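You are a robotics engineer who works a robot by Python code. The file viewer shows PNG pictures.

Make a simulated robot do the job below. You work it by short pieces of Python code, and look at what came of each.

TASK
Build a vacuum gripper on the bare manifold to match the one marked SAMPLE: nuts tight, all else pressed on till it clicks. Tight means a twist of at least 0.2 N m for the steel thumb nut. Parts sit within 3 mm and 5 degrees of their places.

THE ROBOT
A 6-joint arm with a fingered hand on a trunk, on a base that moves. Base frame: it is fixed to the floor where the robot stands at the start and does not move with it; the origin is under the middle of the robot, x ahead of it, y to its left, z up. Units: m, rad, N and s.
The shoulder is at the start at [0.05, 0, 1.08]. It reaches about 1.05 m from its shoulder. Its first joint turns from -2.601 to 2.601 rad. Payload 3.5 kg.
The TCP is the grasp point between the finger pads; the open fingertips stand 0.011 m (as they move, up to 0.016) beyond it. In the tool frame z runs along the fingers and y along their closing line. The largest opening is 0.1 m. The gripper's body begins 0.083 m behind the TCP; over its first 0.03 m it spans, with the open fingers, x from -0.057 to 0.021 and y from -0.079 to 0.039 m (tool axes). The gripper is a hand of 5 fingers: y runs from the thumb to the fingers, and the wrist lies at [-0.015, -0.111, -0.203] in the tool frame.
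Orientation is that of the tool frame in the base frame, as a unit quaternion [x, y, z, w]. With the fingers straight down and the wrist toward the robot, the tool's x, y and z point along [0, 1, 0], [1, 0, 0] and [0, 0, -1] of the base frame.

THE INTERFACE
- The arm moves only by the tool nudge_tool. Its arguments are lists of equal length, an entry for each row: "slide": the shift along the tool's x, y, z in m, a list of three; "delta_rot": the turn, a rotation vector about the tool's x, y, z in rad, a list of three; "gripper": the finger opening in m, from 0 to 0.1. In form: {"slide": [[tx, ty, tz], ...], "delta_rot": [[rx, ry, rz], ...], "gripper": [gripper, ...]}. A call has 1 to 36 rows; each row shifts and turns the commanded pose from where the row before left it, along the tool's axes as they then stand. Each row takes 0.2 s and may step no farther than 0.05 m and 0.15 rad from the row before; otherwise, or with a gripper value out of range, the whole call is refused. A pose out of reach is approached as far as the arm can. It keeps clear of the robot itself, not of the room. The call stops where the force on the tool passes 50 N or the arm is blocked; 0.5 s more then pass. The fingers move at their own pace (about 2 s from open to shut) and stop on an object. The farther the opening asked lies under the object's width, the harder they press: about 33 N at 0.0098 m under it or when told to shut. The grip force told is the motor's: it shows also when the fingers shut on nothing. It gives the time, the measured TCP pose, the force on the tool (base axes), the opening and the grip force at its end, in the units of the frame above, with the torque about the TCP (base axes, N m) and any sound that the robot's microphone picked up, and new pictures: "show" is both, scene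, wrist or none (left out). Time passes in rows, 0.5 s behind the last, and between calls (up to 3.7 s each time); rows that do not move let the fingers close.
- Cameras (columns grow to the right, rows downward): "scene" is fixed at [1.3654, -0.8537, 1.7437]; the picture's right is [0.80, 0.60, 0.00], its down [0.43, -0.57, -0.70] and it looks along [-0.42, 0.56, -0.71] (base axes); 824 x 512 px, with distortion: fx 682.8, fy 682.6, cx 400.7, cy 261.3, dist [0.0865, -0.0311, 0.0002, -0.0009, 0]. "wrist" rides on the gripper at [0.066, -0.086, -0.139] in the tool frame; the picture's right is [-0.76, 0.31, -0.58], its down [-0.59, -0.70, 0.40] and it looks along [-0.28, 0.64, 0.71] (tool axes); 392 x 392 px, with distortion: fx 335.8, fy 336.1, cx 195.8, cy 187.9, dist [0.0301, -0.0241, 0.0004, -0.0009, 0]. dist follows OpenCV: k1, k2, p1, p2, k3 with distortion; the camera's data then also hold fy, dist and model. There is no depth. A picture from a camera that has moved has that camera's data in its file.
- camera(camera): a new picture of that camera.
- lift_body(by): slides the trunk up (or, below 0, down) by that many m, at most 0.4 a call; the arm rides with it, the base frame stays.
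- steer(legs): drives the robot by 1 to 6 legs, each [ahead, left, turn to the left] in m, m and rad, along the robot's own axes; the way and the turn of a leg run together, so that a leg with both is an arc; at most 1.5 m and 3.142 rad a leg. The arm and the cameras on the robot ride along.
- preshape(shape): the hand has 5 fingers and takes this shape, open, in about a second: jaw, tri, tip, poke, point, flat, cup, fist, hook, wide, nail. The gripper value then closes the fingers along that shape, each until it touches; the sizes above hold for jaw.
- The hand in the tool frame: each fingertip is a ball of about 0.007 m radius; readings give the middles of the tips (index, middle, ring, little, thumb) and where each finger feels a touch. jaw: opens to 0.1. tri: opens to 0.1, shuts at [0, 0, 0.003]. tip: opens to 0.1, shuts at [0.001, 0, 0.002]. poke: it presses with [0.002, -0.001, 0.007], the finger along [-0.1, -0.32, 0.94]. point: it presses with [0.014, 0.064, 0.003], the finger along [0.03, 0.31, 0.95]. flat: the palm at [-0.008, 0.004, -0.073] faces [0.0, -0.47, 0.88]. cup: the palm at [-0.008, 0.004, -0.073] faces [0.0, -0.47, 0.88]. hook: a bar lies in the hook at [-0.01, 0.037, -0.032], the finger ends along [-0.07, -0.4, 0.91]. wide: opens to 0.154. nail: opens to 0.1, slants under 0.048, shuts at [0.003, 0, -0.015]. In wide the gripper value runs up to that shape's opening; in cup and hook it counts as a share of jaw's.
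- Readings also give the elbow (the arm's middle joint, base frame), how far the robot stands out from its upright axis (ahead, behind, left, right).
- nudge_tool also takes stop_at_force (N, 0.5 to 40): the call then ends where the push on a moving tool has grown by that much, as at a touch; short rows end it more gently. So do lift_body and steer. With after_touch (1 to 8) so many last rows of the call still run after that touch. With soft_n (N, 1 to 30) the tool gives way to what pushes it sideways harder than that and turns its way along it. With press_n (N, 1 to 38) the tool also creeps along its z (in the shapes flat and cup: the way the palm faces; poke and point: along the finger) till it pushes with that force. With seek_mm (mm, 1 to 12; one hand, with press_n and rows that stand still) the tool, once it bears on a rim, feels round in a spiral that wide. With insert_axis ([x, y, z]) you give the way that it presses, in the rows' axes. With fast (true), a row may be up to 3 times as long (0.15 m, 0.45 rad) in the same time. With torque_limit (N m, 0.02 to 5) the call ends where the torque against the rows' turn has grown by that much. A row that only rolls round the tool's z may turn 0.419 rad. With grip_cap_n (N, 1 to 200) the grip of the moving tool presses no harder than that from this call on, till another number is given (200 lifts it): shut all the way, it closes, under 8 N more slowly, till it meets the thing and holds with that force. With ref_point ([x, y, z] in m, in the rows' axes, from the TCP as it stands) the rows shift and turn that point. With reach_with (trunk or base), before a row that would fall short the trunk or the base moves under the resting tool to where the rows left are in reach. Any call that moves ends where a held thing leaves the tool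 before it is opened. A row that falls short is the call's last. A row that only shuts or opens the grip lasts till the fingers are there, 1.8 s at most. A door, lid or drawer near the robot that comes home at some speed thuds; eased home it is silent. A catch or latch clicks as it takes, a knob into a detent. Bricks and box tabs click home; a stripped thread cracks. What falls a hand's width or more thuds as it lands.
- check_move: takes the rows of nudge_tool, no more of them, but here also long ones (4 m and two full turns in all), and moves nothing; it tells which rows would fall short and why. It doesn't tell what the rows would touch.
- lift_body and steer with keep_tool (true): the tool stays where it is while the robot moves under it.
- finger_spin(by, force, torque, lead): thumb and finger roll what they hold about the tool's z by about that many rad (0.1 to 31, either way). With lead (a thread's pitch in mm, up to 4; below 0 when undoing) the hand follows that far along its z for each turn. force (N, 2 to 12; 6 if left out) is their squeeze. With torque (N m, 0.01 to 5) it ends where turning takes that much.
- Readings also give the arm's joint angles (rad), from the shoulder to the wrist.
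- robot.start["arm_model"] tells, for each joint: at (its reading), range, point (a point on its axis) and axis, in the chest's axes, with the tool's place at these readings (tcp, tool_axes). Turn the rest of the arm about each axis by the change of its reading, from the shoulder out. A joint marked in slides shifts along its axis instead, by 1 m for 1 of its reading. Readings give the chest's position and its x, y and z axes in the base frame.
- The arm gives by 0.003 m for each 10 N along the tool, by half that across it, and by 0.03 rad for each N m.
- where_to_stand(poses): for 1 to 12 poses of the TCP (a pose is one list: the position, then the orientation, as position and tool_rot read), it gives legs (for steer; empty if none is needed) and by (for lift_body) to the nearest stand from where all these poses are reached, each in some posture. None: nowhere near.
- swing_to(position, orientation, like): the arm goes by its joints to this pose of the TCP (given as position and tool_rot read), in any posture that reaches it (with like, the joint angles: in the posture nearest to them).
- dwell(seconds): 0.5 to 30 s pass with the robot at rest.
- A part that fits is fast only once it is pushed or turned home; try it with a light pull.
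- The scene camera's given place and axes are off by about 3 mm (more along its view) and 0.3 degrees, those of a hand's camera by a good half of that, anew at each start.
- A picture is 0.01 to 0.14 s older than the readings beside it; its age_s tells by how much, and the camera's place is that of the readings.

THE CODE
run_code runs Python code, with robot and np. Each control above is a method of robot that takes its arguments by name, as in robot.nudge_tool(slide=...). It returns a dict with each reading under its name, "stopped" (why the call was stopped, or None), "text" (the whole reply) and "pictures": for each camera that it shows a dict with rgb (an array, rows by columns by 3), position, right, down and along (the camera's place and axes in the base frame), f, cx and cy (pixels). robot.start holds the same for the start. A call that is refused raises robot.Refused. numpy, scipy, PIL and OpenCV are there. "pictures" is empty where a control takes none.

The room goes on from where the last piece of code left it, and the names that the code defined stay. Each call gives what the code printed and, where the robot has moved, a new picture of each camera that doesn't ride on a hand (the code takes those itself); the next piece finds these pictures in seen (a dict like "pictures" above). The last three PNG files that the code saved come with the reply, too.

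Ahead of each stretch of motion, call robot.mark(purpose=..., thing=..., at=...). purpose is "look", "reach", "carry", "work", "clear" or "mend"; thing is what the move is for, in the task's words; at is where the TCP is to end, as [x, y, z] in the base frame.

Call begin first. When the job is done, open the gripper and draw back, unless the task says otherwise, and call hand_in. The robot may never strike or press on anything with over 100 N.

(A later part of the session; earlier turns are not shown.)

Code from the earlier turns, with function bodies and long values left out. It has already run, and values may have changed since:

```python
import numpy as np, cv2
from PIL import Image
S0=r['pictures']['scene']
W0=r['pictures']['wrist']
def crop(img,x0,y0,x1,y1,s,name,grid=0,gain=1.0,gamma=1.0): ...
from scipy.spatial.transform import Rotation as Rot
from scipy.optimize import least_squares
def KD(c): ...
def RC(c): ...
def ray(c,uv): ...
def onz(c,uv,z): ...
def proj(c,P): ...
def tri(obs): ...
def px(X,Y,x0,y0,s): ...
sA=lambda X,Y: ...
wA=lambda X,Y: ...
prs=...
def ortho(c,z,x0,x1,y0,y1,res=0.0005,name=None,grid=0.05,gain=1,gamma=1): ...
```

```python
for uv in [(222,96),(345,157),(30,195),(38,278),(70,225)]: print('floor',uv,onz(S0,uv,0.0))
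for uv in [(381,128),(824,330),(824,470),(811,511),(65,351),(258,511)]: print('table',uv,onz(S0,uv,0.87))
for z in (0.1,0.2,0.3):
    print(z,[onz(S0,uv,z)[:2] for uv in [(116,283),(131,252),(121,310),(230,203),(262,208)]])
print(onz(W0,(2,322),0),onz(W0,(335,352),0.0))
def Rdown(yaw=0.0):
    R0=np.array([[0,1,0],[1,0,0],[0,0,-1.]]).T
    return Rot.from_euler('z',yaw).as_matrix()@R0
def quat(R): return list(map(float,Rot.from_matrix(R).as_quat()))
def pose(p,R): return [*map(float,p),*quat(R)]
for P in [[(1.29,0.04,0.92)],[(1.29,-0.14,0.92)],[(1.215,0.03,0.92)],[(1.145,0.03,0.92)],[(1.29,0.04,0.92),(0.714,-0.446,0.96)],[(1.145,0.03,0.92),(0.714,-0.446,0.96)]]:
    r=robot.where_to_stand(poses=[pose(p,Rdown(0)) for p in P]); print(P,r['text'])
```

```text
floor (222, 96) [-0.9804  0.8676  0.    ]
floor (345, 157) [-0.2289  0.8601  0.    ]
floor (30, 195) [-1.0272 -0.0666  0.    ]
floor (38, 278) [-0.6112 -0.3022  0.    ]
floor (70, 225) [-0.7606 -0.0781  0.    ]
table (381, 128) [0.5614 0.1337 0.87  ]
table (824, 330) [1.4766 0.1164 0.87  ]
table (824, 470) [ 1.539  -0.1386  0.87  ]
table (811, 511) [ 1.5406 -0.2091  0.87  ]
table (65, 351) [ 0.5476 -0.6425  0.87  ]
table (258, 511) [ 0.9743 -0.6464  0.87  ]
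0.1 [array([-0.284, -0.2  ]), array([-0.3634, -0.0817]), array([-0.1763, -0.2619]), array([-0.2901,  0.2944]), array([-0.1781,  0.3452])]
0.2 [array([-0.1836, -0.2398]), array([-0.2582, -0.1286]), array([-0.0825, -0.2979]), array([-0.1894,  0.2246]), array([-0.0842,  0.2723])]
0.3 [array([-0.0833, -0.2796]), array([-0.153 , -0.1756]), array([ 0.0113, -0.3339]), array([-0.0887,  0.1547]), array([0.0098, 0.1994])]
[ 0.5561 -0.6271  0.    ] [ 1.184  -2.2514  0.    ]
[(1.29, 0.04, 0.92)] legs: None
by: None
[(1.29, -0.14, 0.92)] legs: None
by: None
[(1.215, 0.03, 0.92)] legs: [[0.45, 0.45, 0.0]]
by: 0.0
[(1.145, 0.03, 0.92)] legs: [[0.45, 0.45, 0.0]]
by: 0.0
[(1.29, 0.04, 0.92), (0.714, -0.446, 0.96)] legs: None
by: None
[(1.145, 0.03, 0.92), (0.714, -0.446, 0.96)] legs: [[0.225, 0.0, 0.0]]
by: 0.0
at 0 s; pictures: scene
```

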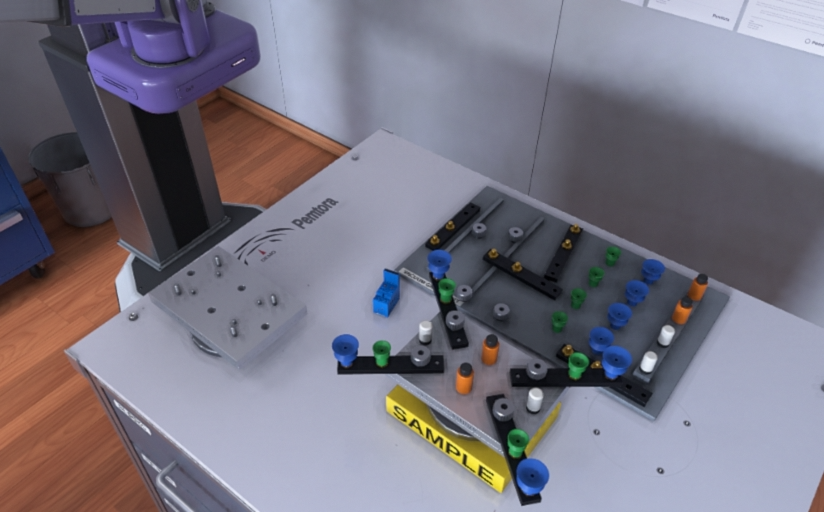

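```python
from scipy.spatial.transform import Slerp
from scipy.interpolate import CubicSpline, PchipInterpolator
LAST=dict(robot.start); LOG=[]; PICS={'W0':W0}
W0['tcp']=np.array(robot.start['position']); W0['Rt']=Rot.from_quat(robot.start['tool_rot']).as_matrix()
def cur(): return np.array(LAST['position'],float),Rot.from_quat(LAST['tool_rot']).as_matrix()
def yawof(R): return np.degrees(np.arctan2(R[1,1],R[0,1]))
def upd(r,pr=True):
    global LAST
    LAST=r; LOG.append({k:v for k,v in r.items() if k!='pictures'})
    if pr:
        p,R=cur()
        print('t',r.get('clock'),'p',p,'yaw %.2f'%yawof(R),'zaxis',R[:,2],'F',r['ft_force'],'M',r['moment'],'open',r['opening'],'g',r['grasp_force'],'stopped',r['stopped'])
        known=('clock','position','tool_rot','ft_force','moment','opening','grasp_force','shape','elbow','trunk travel','robot x','stands out','chest')
        for l in r['text'].split('\n'):
            if not l.startswith(known): print('   ',l)
    return r
def snap(name,r=None):
    if r is None or 'wrist' not in r.get('pictures',{}): r=robot.camera(camera='wrist')
    c=r['pictures']['wrist']; c['tcp'],c['Rt']=cur(); c['tips']=np.array(LAST['fingertips']); PICS[name]=c; return c
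def Ry(deg): return Rdown(np.radians(deg))
def rows_from(poses,grips,p0=None,R0=None):
    if p0 is None: p0,R0=cur()
    sl=[];dr=[]
    for p,R in poses:
        sl.append([float(v) for v in R0.T@(p-p0)]); dr.append([float(v) for v in Rot.from_matrix(R0.T@R).as_rotvec()]); p0,R0=p,R
    return dict(slide=sl,delta_rot=dr,gripper=[float(g) for g in grips])
def plan(wps,vmax=0.045,wmax=0.135,blend=0.03,vend=0.008,acc=0.014,vstart=0.012):
    """wps: list of (p,R). Polyline with rounded corners, eased at both ends."""
    p0,R0=cur(); P=[p0]+[np.array(w[0],float) for w in wps]; Rs=[R0]+[w[1] for w in wps]
    L=[max(np.linalg.norm(P[i+1]-P[i]),Rot.from_matrix(Rs[i].T@Rs[i+1]).magnitude()*vmax/wmax,1e-5) for i in range(len(wps))]
    S=np.concatenate([[0],np.cumsum(L)]); sl=Slerp(S,Rot.from_matrix(np.array(Rs))); P=np.array(P)
    def at(s):
        w=min(blend,s,S[-1]-s); ss=np.clip(s+np.linspace(-w,w,11),0,S[-1])
        p=np.stack([np.interp(ss,S,P[:,k]) for k in range(3)],1).mean(0)
        return p,sl(ss).mean().as_matrix()
    n=1
    while True:
        v=np.array([min(vmax,vstart+acc*i,vend+acc*(n-1-i)) for i in range(n)])
        if v.sum()>=S[-1]: break
        n+=1
    s=np.cumsum(v*S[-1]/v.sum()); s[-1]=S[-1]
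    return [at(x) for x in s]
GR=0.1
def go(wps,grip=None,gspan=(0,1),check=True,show='wrist',pk={},**kw):
    global GR
    poses=plan(wps,**pk); n=len(poses); g1=GR if grip is None else grip
    gs=[GR+(g1-GR)*np.clip(((i+1)/n-gspan[0])/(gspan[1]-gspan[0]),0,1) for i in range(n)]
    rows=rows_from(poses,gs)
    if check:
        c=robot.check_move(**rows)
        if check=='only': print(n,c['text']); return c
        if not okmove(c): print('NOT MOVED:',c['text']); raise RuntimeError('check failed')
    r=robot.nudge_tool(**rows,show=show,**kw); GR=g1
    return upd(r)
robot.mark(purpose='reach',thing='bar',at=[0.877,-0.04,0.89])
r=upd(robot.steer(legs=[[0.228,0.03,0.0]]))
print(r['text'])
W1=snap('W1'); crop(W1['rgb'],0,0,392,392,3,'a.png',20)
c=go([((0.81,-0.2,1.08),Ry(0))],grip=0.05,check='only'); print({k:v for k,v in c.items() if k!='text'})
```

```text
t 2.0 p [ 0.6657 -0.5742  1.1626] yaw 0.00 zaxis [-0.0014  0.0014 -1.    ] F [0.4, 0.8, 0.2] M [-0.03, 0.0, 0.01] open 0.0998 g 0.1 stopped None
    fingertips: [[0.0049, 0.0547, -0.0005], [-0.0115, 0.0574, 0.004], [-0.0281, 0.0573, -0.0002], [-0.0432, 0.0532, -0.0213], [0.001, -0.058, 0.0026]]
    joint angles: [1.152, 1.972, 0.0, 0.255, 0.585, -1.66, -1.005]
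clock: 2.0
position: [0.6657, -0.5742, 1.1626]
tool_rot: [0.707, 0.707, 0.0, -0.001]
ft_force: [0.4, 0.8, 0.2]
moment: [-0.03, 0.0, 0.01]
opening: 0.0998
grasp_force: 0.1
shape: jaw
fingertips: [[0.0049, 0.0547, -0.0005], [-0.0115, 0.0574, 0.004], [-0.0281, 0.0573, -0.0002], [-0.0432, 0.0532, -0.0213], [0.001, -0.058, 0.0026]]
joint angles: [1.152, 1.972, 0.0, 0.255, 0.585, -1.66, -1.005]
elbow: [0.5173, -0.5025, 1.3285]
trunk travel left (down, up): [-0.575, 0.135]
robot x, y, heading: [0.2311, 0.0273, -0.003]
stands out: [0.507, 0.342, 0.31, 0.67]
chest position: [0.2312, 0.0287, 1.0791]
chest axes: [[1.0, -0.0001, -0.0002], [0.0001, 1.0, 0.0008], [0.0002, -0.0008, 1.0]]
12 every row is in reach
fingertips at the last pose, as now bent (base frame): [[0.865, -0.193, 1.081], [0.867, -0.21, 1.077], [0.867, -0.227, 1.081], [0.863, -0.242, 1.102], [0.752, -0.199, 1.078]]
{'stopped': None, 'every row is in reach': '', 'fingertips at the last pose, as now bent (base frame)': [[0.865, -0.193, 1.081], [0.867, -0.21, 1.077], [0.867, -0.227, 1.081], [0.863, -0.242, 1.102], [0.752, -0.199, 1.078]], 'pictures': {}}
at 2 s; pictures: scene, a.png
```

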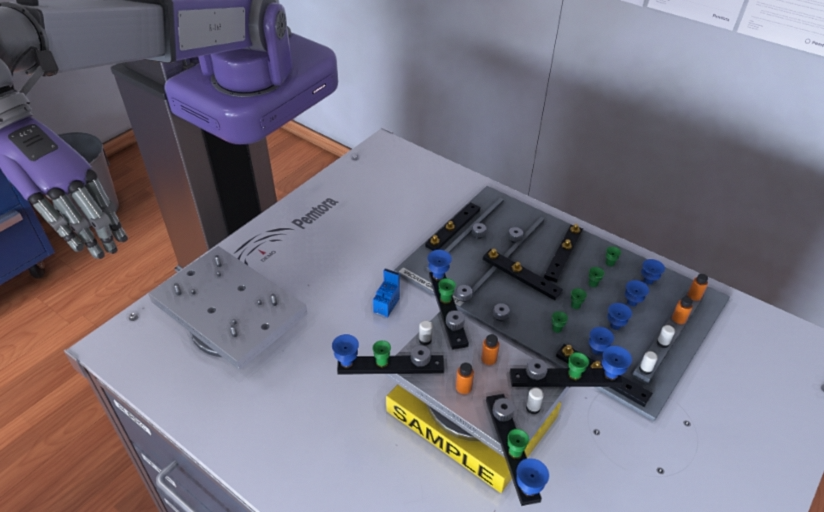

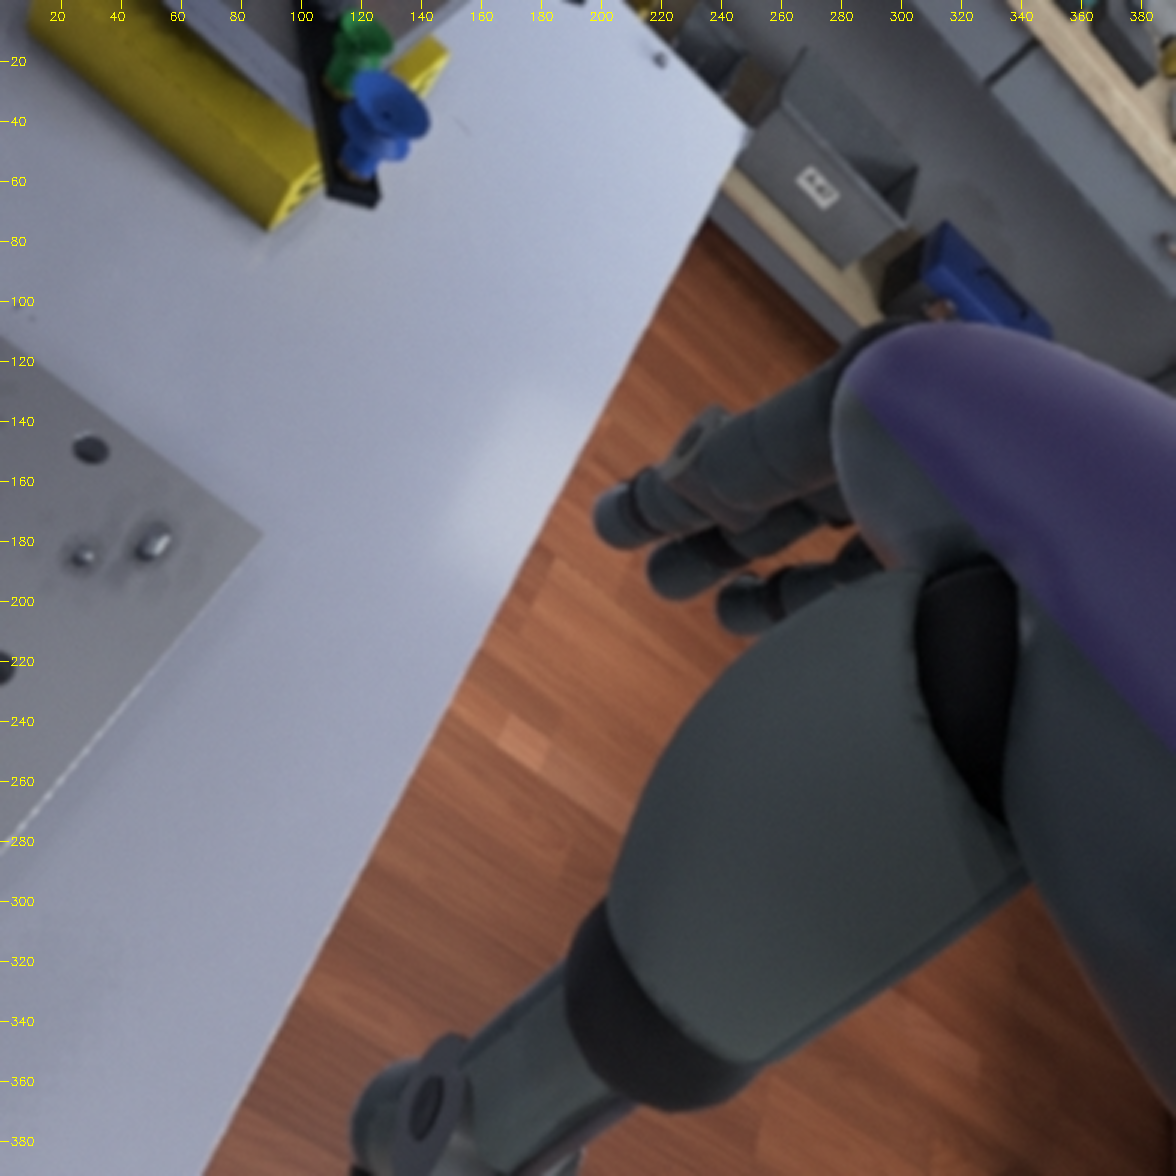

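```python
def okmove(c): return 'every row is in reach' in c['text']
r=go([((0.85,-0.11,1.02),Ry(0))],grip=0.045)
W2=snap('W2',r); crop(W2['rgb'],0,0,392,392,3,'a.png',20,gamma=0.8)
crop(W2['rgb'],0,40,240,280,6,'b.png',10,gamma=0.7);
```

```text
t 5.7 p [ 0.8499 -0.1093  1.0206] yaw 0.00 zaxis [ 0.  0. -1.] F [-0.5, 0.3, 0.0] M [-0.01, -0.01, 0.02] open 0.0423 g 0.1 stopped None
    fingertips: [[0.0059, 0.0278, 0.0037], [-0.011, 0.0273, 0.0038], [-0.0267, 0.0305, 0.0006], [-0.0429, 0.0319, -0.0119], [-0.0005, -0.0274, 0.0037]]
    joint angles: [0.323, 1.861, 0.0, 0.024, 0.204, -1.246, -0.326]
    joints allow a turn about the tool's z of: [1.92, -0.698]
at 6 s; pictures: scene, a.png, b.png
```

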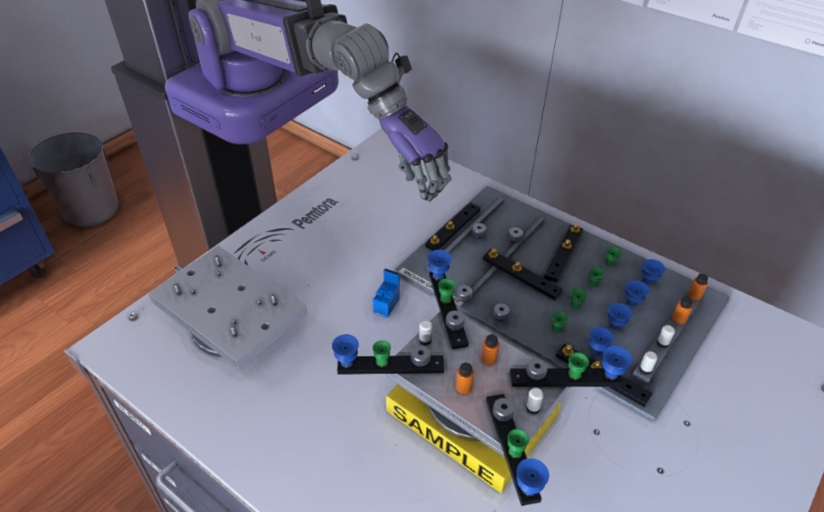

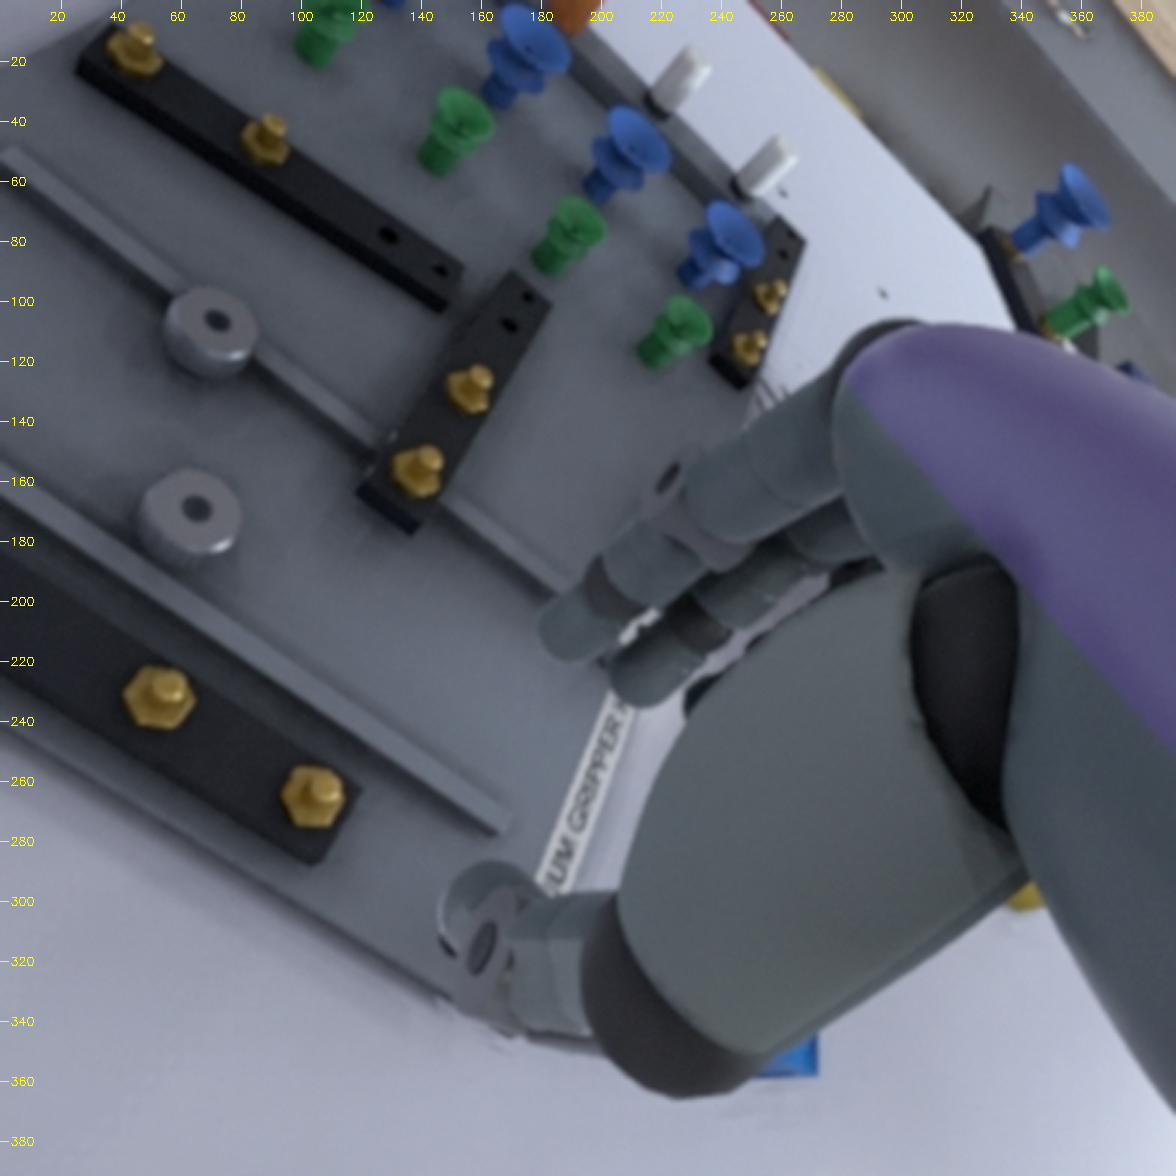

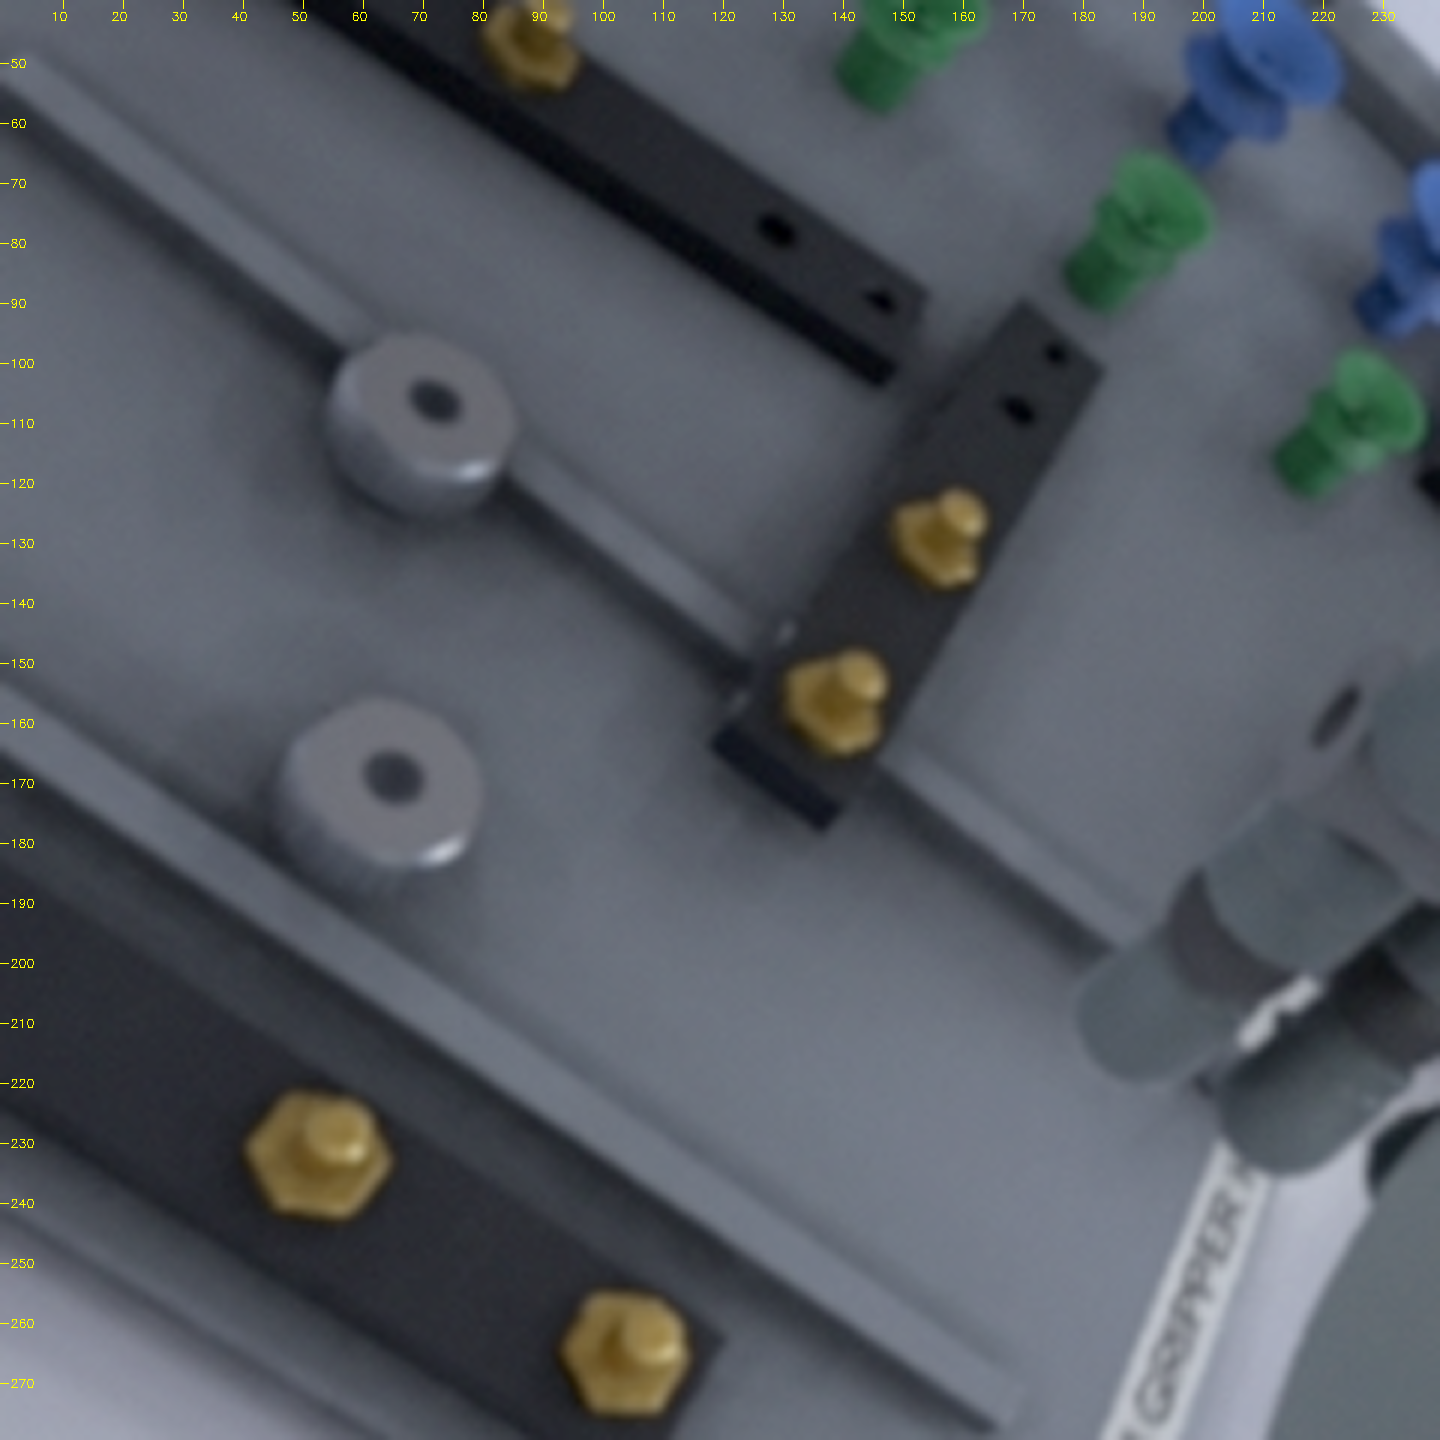

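```python
def gray(c): return c['rgb'].astype(float).mean(2)
def blob(c,uv,r,dark=True,frac=0.5,g=None):
    g=gray(c) if g is None else g; s=8; u,v=uv
    for it in range(3):
        xs=np.arange(-r,r+1e-6,1/s); X,Y=np.meshgrid(xs,xs)
        im=cv2.remap(g.astype(np.float32),(X+u).astype(np.float32),(Y+v).astype(np.float32),cv2.INTER_CUBIC)
        if not dark: im=-im
        rr=np.hypot(X,Y); bg=np.median(im[(rr>r*0.85)&(rr<=r)]); lo=im[rr<r*0.7].min()
        th=lo+(bg-lo)*frac; w=np.clip((th-im)/((bg-lo)*0.15)+0.5,0,1)*(rr<r)
        u+=(w*X).sum()/w.sum(); v+=(w*Y).sum()/w.sum()
    return (float(u),float(v))
PICS['S0']=S0
OBS={}  # point -> {pic:(u,v,sigma)}
def ob(pt,pic,uv,sig=0.4,r=None,**k):
    if r: uv=blob(PICS[pic],uv,r,**k)
    OBS.setdefault(pt,{})[pic]=(uv[0],uv[1],sig); return uv
for k in('hW','hN','hS','hE'):
    ob(k,'S0',sA(*prs[k][0]),0.25,6.5); ob(k,'W0',wA(*prs[k][1]),0.25,8)
for k in('cSE','cNE','cSW'):
    ob(k,'S0',sA(*prs[k][0]),0.9); ob(k,'W0',wA(*prs[k][1]),0.7)
ob('hE','W1',(29.8,149.3),0.25,9); ob('cSE','W1',(87.5,177),0.7)
sC=lambda X,Y:px(X,Y,400,185,7); wB=lambda X,Y:px(X,Y,0,40,6)
for k,a,b,r in [('b2p',(1085,738),(1057,353),4),('b2s',(1001,689),(1018,410),4.5),('b3p',(1070,618),(880,300),4),('b3s',(1101,559),(776,229),5),('n1',(554,298),(394,778),8),('n2',(812,327),(436,401),7)]:
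    print(k,ob(k,'S0',sC(*a),0.25,4),ob(k,'W2',wB(*b),0.25,r))
for k,a,b in [('b1g',(354,267),(337,1132)),('b1b',(245,365),(652,1333)),('b2b',(657,461),(860,677)),('b2g',(824,552),(962,513))]:
    ob(k,'S0',sC(*a),0.6); ob(k,'W2',wB(*b),0.6)
ob('b3g','S0',sC(1175,394),0.6); ob('b3g','W2',(90.5,42),0.6)
ob('b3b','S0',sC(1233,287),0.6); ob('b3b','W2',(46.5,11.5),0.6)
print(ob('b4p','S0',(643.3,394.8),0.3,4),ob('b4p','W2',(263,77.5),0.6,2.5),ob('b4s','S0',(628,386),0.3,4),ob('b4s','W2',(260.5,84.3),0.5,3))
print(ob('sSWb','S0',(344.8,347.3),0.3,2.5),ob('sSWb','W1',(129,38.3),0.4,2.5))
ob('yel','S0',(386,408.5),0.8); ob('yel','W0',(133,12),0.7); ob('yel','W1',(89.5,76.5),0.7)
CAL={'xs':np.zeros(6),'xw':np.zeros(6),'pp':{}}
def corr(c,x,pp=None):
    d=dict(c); R=RC(c); R2=R@Rot.from_rotvec(x[3:]).as_matrix(); p=np.array(c['position'])+R@x[:3]
    if pp is not None:
        dR=Rot.from_rotvec(pp[3:]).as_matrix(); p=c['tcp']+dR@(p-c['tcp'])+pp[:3]; R2=dR@R2
    d['position']=p; d['right'],d['down'],d['along']=R2.T; return d
def C(name):
    c=PICS[name] if isinstance(name,str) else name
    if c['rgb'].shape[1]>400: return corr(c,CAL['xs'])
    return corr(c,CAL['xw'],CAL['pp'].get(name) if isinstance(name,str) else None)
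PT={}; EXTRA=[]
def ba(pr=True):
    pts=[k for k in OBS if len(OBS[k])>=2]; pics=sorted({p for k in pts for p in OBS[k] if p[0]=='W'})
    x0=np.concatenate([CAL['xs'],CAL['xw']]+[CAL['pp'].get(p,np.zeros(6)) for p in pics]+[PT[k] if k in PT else tri([(C(p),o[:2]) for p,o in OBS[k].items()])[0] for k in pts])
    n=12+6*len(pics); byp={}
    for i,k in enumerate(pts):
        for p,o in OBS[k].items(): byp.setdefault(p,[]).append((i,o))
    def f(x,rep=False):
        res=[x[:3]/np.array([.003,.003,.005]),x[3:6]/0.0052,x[6:9]/np.array([.0018,.0018,.003]),x[9:12]/0.003]; P=x[n:].reshape(-1,3)
        for i,p in enumerate(pics): q=x[12+6*i:18+6*i]; res+=[q[:3]/0.0004,q[3:]/0.0008]
        for p,l in byp.items():
            if p[0]=='S': c=corr(PICS[p],x[:6])
            else: i=pics.index(p); c=corr(PICS[p],x[6:12],x[12+6*i:18+6*i])
            o=np.array([a[1] for a in l]); e=proj(c,P[[a[0] for a in l]])-o[:,:2]; res.append((e/o[:,2:]).ravel())
            if rep:
                for a,ee,oo in zip(l,e,o):
                    if np.abs(ee/oo[2]).max()>2: print('  resid',p,pts[a[0]],ee)
        D=dict(zip(pts,P))
        for ex in EXTRA: res.append(np.atleast_1d(ex(D,x)))
        return np.concatenate(res)
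    s=least_squares(f,x0,x_scale=0.001,loss='soft_l1',f_scale=2.0); x=s.x; f(x,True)
    CAL['xs']=x[:6]; CAL['xw']=x[6:12]
    for i,p in enumerate(pics): CAL['pp'][p]=x[12+6*i:18+6*i]
    cov=np.linalg.pinv(s.jac.T@s.jac); sd=np.sqrt(np.diag(cov))
    for i,k in enumerate(pts):
        PT[k]=x[n+3*i:n+3*i+3]
        if pr is True or (pr and k in pr): print(k,PT[k],sd[n+3*i:n+3*i+3]*1000)
    print('xs',x[:6]*1000,'xw',x[6:12]*1000,'sd',sd[6:12]*1000,'cost',s.cost)
ba()
im=cv2.resize(W2['rgb'],None,fx=3,fy=3,interpolation=cv2.INTER_CUBIC)
for t in W2['tips']:
    P=W2['tcp']+W2['Rt']@t; uv=proj(W2,P)[0]; rr=0.007*335.8/np.linalg.norm(P-W2['position'])
    cv2.circle(im,(int((uv[0]+.5)*3),int((uv[1]+.5)*3)),int(rr*3),(255,0,0),1)
Image.fromarray(im[450:1100,350:900]).save('a.png')
```

```text
b2p (554.5432025828268, 290.00460987987736) (175.51238804183163, 98.56210022345492)
b2s (542.6416632356879, 283.1911658998836) (169.36688509721654, 107.97338262140867)
b3p (552.3344282178934, 272.8747072282428) (146.47269963029404, 89.79627785685035)
b3s (556.7393025695474, 264.46044617979294) (129.00598298904893, 77.99951754529114)
n1 (478.72307784075247, 227.1521215738607) (65.18111366943259, 169.1547011799114)
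n2 (515.5282335854066, 231.34456630324732) (72.08200935518163, 106.54234495866285)
(643.168076164852, 394.7688543025706) (263.1388225450957, 77.82163032394548) (628.2671352089881, 386.2745596300232) (260.5910502549366, 84.35771044157978)
(344.9286720921611, 347.43810471466304) (128.4999558333629, 38.10159995343007)
hW [ 0.6247 -0.4401  0.9338] [2.6062 2.0693 2.8189]
hN [ 0.7139 -0.4141  0.9333] [2.5673 2.0717 2.7524]
hS [ 0.7111 -0.4739  0.9334] [2.5787 2.0664 2.6932]
hE [ 0.8    -0.4478  0.9328] [2.4753 2.0532 2.7017]
cSE [ 0.8137 -0.517   0.9336] [2.6251 2.132  2.8502]
cNE [ 0.8201 -0.3783  0.9325] [2.7615 2.2561 3.0269]
cSW [ 0.605  -0.5089  0.9329] [2.7869 2.1597 3.073 ]
b2p [ 1.1045 -0.0775  0.8901] [2.5878 2.0448 2.7946]
b2s [ 1.0815 -0.0772  0.8916] [2.5752 2.0312 2.7882]
b3p [ 1.0824 -0.0437  0.8895] [2.6088 2.0097 2.8463]
b3s [ 1.0787 -0.0207  0.8893] [2.6291 1.9965 2.8847]
n1 [ 0.9242 -0.0312  0.9006] [2.5132 1.9412 2.9818]
n2 [ 0.9834 -0.0008  0.9005] [2.5832 1.9465 2.9532]
b1g [ 0.8761 -0.0535  0.9015] [2.5118 1.9867 3.194 ]
b1b [ 0.8754 -0.1017  0.9022] [2.4821 2.051  3.0152]
b2b [ 0.9825 -0.0767  0.9112] [2.6107 2.0331 2.8956]
b2g [ 1.0304 -0.0766  0.9082] [2.6486 2.0606 2.869 ]
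b3g [1.0699 0.0308 0.901 ] [2.7966 2.0495 3.0612]
b3b [1.0628 0.0783 0.9001] [2.8252 2.0791 3.1348]
b4p [ 1.3041 -0.1839  0.8888] [2.6347 2.3655 2.9572]
b4s [ 1.2811 -0.1834  0.8891] [2.6155 2.3141 2.8917]
sSWb [ 0.9692 -0.4516  1.0163] [2.3177 2.0144 2.5776]
yel [ 1.0131 -0.4234  0.8741] [2.6403 2.3252 3.1984]
xs [ 0.2882 -1.3912  0.0942  2.5026  2.1555  4.0672] xw [ 0.1144  0.2458  1.1725 -1.3758 -1.5316  0.1069] sd [1.7114 1.7132 2.7757 2.3683 2.7705 2.5259] cost 4.142531127846345
at 6 s; pictures: a.png
```

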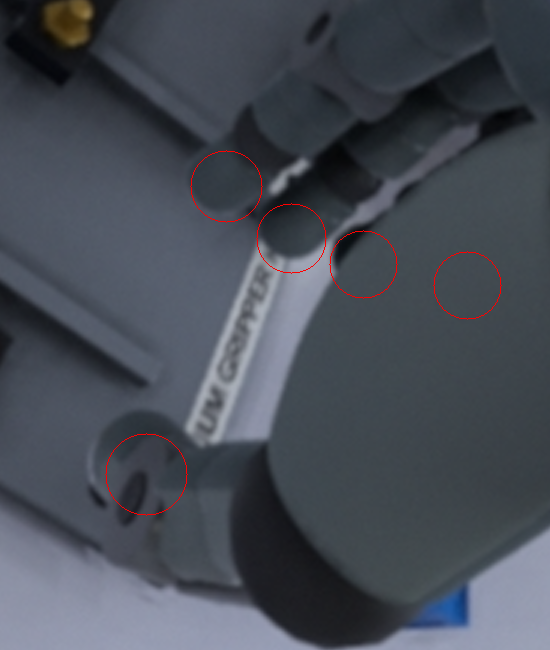

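```python
ortho(C('W2'),0.8893,0.84,1.14,-0.16,0.1,0.00025,'a.png',grid=0.01,gamma=0.6)
ortho(C('S0'),0.8893,0.84,1.14,-0.16,0.1,0.00025,'b.png',grid=0.01,gamma=0.6);
```

```text
at 6 s; pictures: a.png, b.png
```

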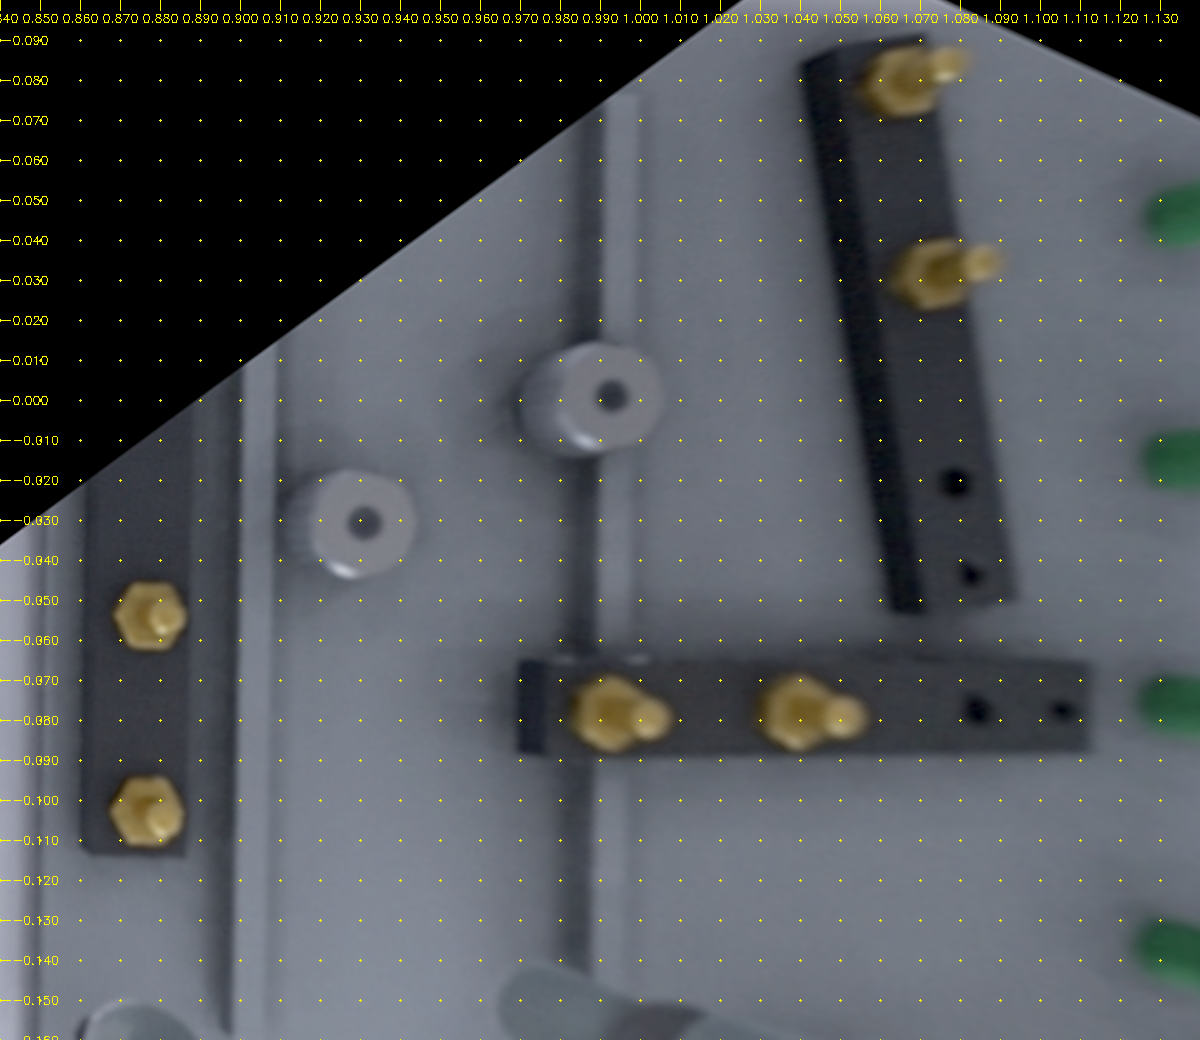

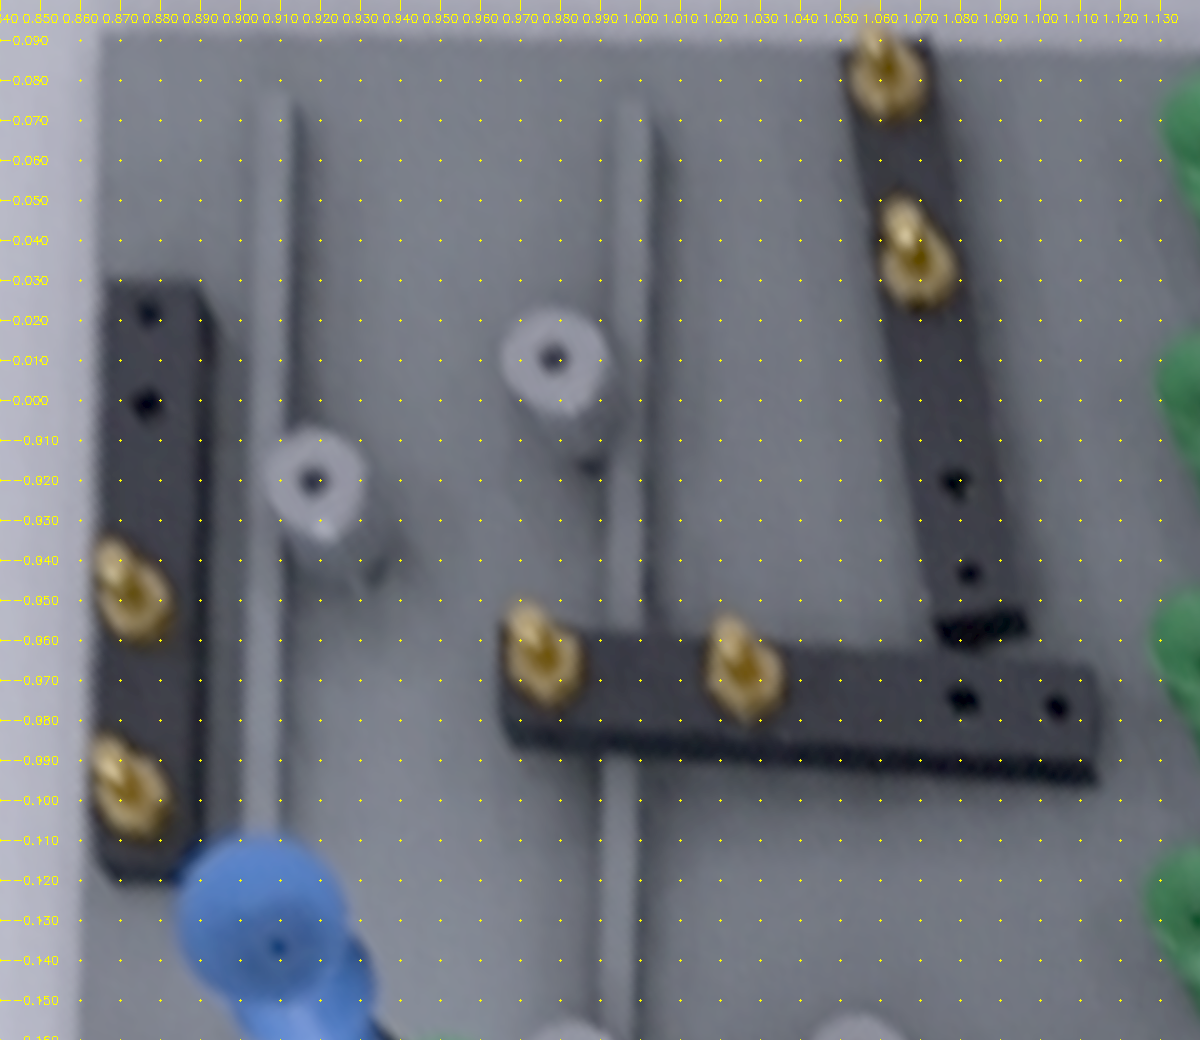

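```python
def tiltR(R,rx=0,ry=0): return R@Rot.from_rotvec(np.radians([rx,ry,0])).as_matrix()
Rg=tiltR(Ry(-90),ry=4.2); print(Rg)
if Rg[2,0]>0: Rg=tiltR(Ry(-90),ry=-4.2)
pg=np.array([1.054,-0.077,0.8957])
robot.mark(purpose='reach',thing='bar',at=list(pg))
r=go([(pg-Rg[:,2]*0.04,Rg)],grip=0.042)
W3=snap('W3',r); crop(W3['rgb'],0,0,392,392,3,'a.png',20,gamma=0.7)
def show_pts(name,fn='b.png',box=(0,0,392,392),s=3,gamma=0.7,pts=None):
    c=C(name); im=crop(c['rgb'],*box,s,fn,10 if s>3 else 20,gamma=gamma)
    for k,P in (pts or PT).items():
        if (P-c['position'])@c['along']<0.02: continue
        u,v=proj(c,P)[0]; X,Y=int((u-box[0]+.5)*s),int((v-box[1]+.5)*s)
        if 0<=X<im.shape[1] and 0<=Y<im.shape[0]: cv2.drawMarker(im,(X,Y),(255,0,0),cv2.MARKER_CROSS,9,1); cv2.putText(im,k,(X+6,Y-6),0,0.45,(255,255,0),1)
    Image.fromarray(im).save(fn)
show_pts('W3','a.png')
```

```text
[[ 0.9973  0.      0.0732]
 [ 0.     -1.      0.    ]
 [ 0.0732  0.     -0.9973]]
t 9.9 p [ 1.0563 -0.0769  0.9375] yaw -89.89 zaxis [-0.074  -0.0001 -0.9973] F [0.1, 0.1, 0.0] M [-0.02, 0.01, -0.04] open 0.0429 g 0.0 stopped None
    fingertips: [[0.0057, 0.0283, 0.0038], [-0.011, 0.0273, 0.0038], [-0.0264, 0.0292, 0.0], [-0.0429, 0.0293, -0.0123], [0.0002, -0.0291, 0.0029]]
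    joint angles: [-0.005, 1.651, 0.0, 0.297, -0.653, -1.696, 1.482]
    joints allow a turn about the tool's z of: [0.349, -2.443]
at 10 s; pictures: scene, a.png
```

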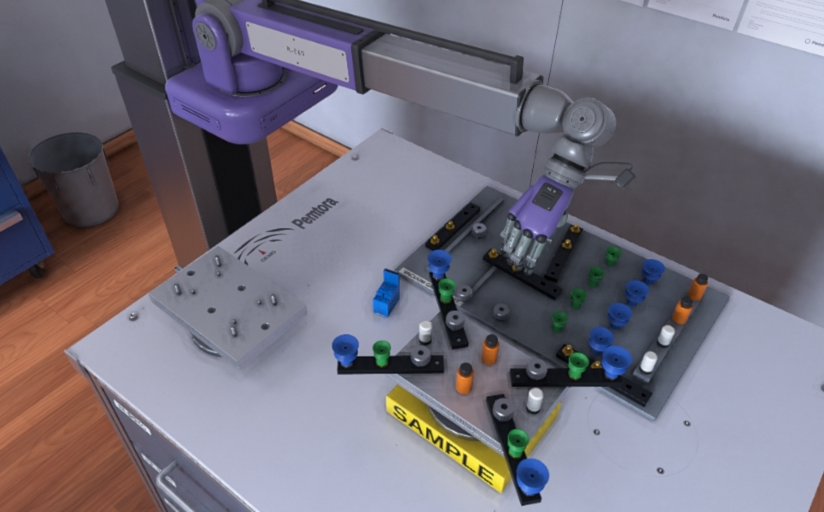

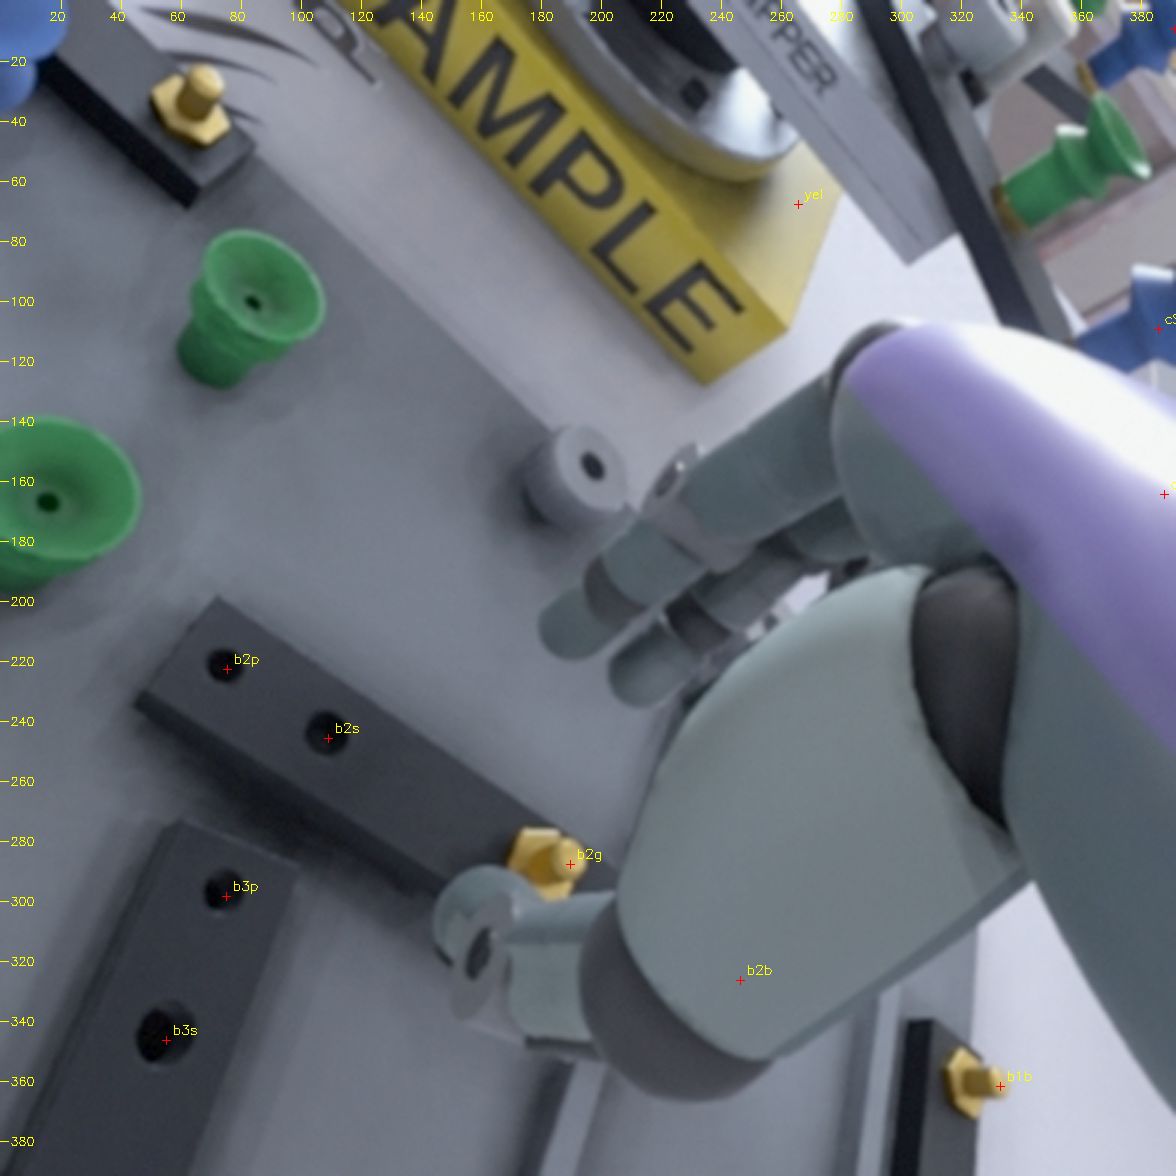

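```python
for k,uv,r in [('b2p',(75,221),10),('b2s',(108.5,243.5),11),('b3p',(74,296),10),('b3s',(54.5,343.5),14),('n4',(197,155),7.5),('g4',(84,100.3),5),('g3',(16,167),7)]:
    print(k,ob(k,'W3',uv,0.5,r,frac=0.65))
ob('b2g','W3',(189,285.5),0.7); ob('b1b','W3',(331.3,360),0.7); ob('b4b','W3',(68.5,26.5),0.7)
print(ob('n4','S0',sC(711,870),0.25,4),ob('n3','S0',sC(451,737),0.25,4),ob('g4','S0',sC(1113,941),0.3,2.5),ob('g3','S0',sC(1248,779),0.3,2.5),ob('g2','S0',sC(1372,626),0.3,2.5))
ob('b4b','W2',(252.5,111.7),0.7); ob('b4b','S0',(568.7,346.5),0.7)
print(ob('b1p','S0',sC(510,153),0.25,3.5),ob('b1s','S0',sC(462,197),0.25,4))
ba()
show_pts('W3','a.png',(0,180,220,392),6,0.6)
```

```text
b2p (74.53404134867827, 221.58844393291452)
b2s (108.50767175501043, 244.0462451262571)
b3p (74.15207869959298, 296.44554329692863)
b3s (54.591226470629934, 344.4529050397874)
n4 (197.1255894463374, 155.07820464269597)
g4 (83.99867824652841, 100.44040423355132)
g3 (15.877652846422425, 166.6130451711728)
(501.1131168675726, 308.72497958128326) (463.9846493413287, 289.69612322158554) (558.5180588690833, 319.2597297859505) (577.7801556683484, 296.0672326153022) (595.3945592075165, 273.98855121193526)
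(472.3112984368974, 206.4394596006857) (465.54685684935447, 212.76456881795065)
hW [ 0.6253 -0.4408  0.9336] [1.1413 0.8337 2.3286]
hN [ 0.7146 -0.4148  0.9331] [1.1032 0.8239 2.2735]
hS [ 0.7118 -0.4746  0.9332] [1.171  0.774  2.2577]
hE [ 0.8007 -0.4485  0.9327] [1.0224 0.7562 2.2529]
cSE [ 0.8144 -0.5178  0.9335] [1.3947 0.897  2.4899]
cNE [ 0.8208 -0.3791  0.9325] [1.5464 1.2015 2.5846]
cSW [ 0.6056 -0.5095  0.9326] [1.5334 1.0235 2.6729]
b2p [ 1.1048 -0.0782  0.8903] [0.696  0.6077 2.216 ]
b2s [ 1.0818 -0.0779  0.8919] [0.6787 0.5972 2.1996]
b3p [ 1.0828 -0.0444  0.8897] [0.7084 0.6345 2.2202]
b3s [ 1.079  -0.0215  0.8896] [0.7302 0.6722 2.2299]
n1 [ 0.9245 -0.0319  0.9006] [0.675  0.7328 2.2679]
n2 [ 0.9838 -0.0015  0.9006] [0.7409 0.7723 2.2681]
b1g [ 0.8765 -0.0541  0.9014] [0.8419 0.8147 2.5129]
b1b [ 0.8759 -0.1024  0.9019] [0.7399 0.6962 2.1759]
b2b [ 0.9829 -0.0773  0.9112] [0.9866 0.7805 2.3451]
b2g [ 1.0308 -0.0776  0.9085] [0.7427 0.669  2.1934]
b3g [1.0702 0.0301 0.9012] [1.1991 0.981  2.4483]
b3b [1.0631 0.0776 0.9003] [1.2104 1.1014 2.4789]
b4p [ 1.3045 -0.1847  0.8893] [0.8691 1.0843 2.4664]
b4s [ 1.2815 -0.1842  0.8896] [0.8525 0.9813 2.4008]
sSWb [ 0.97   -0.4523  1.0164] [1.0197 0.8234 2.2348]
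yel [ 1.0138 -0.4242  0.8742] [1.3549 1.1715 2.7227]
n4 [ 1.0589 -0.1761  0.9005] [0.6621 0.6569 2.1599]
g4 [ 1.1438 -0.1414  0.9022] [0.7057 0.721  2.1774]
g3 [ 1.1451 -0.0784  0.9024] [0.7499 0.6761 2.2222]
b4b [ 1.1814 -0.1807  0.9031] [0.8049 0.9486 2.2585]
xs [ 0.725  -0.5969 -0.2523  2.6616  1.7748  3.4358] xw [ 0.4503  0.3412  1.2534 -1.5336 -0.4252  0.4926] sd [1.4238 1.0493 1.5633 1.914  2.1161 2.241 ] cost 6.5873257873588065
at 10 s; pictures: a.png
```

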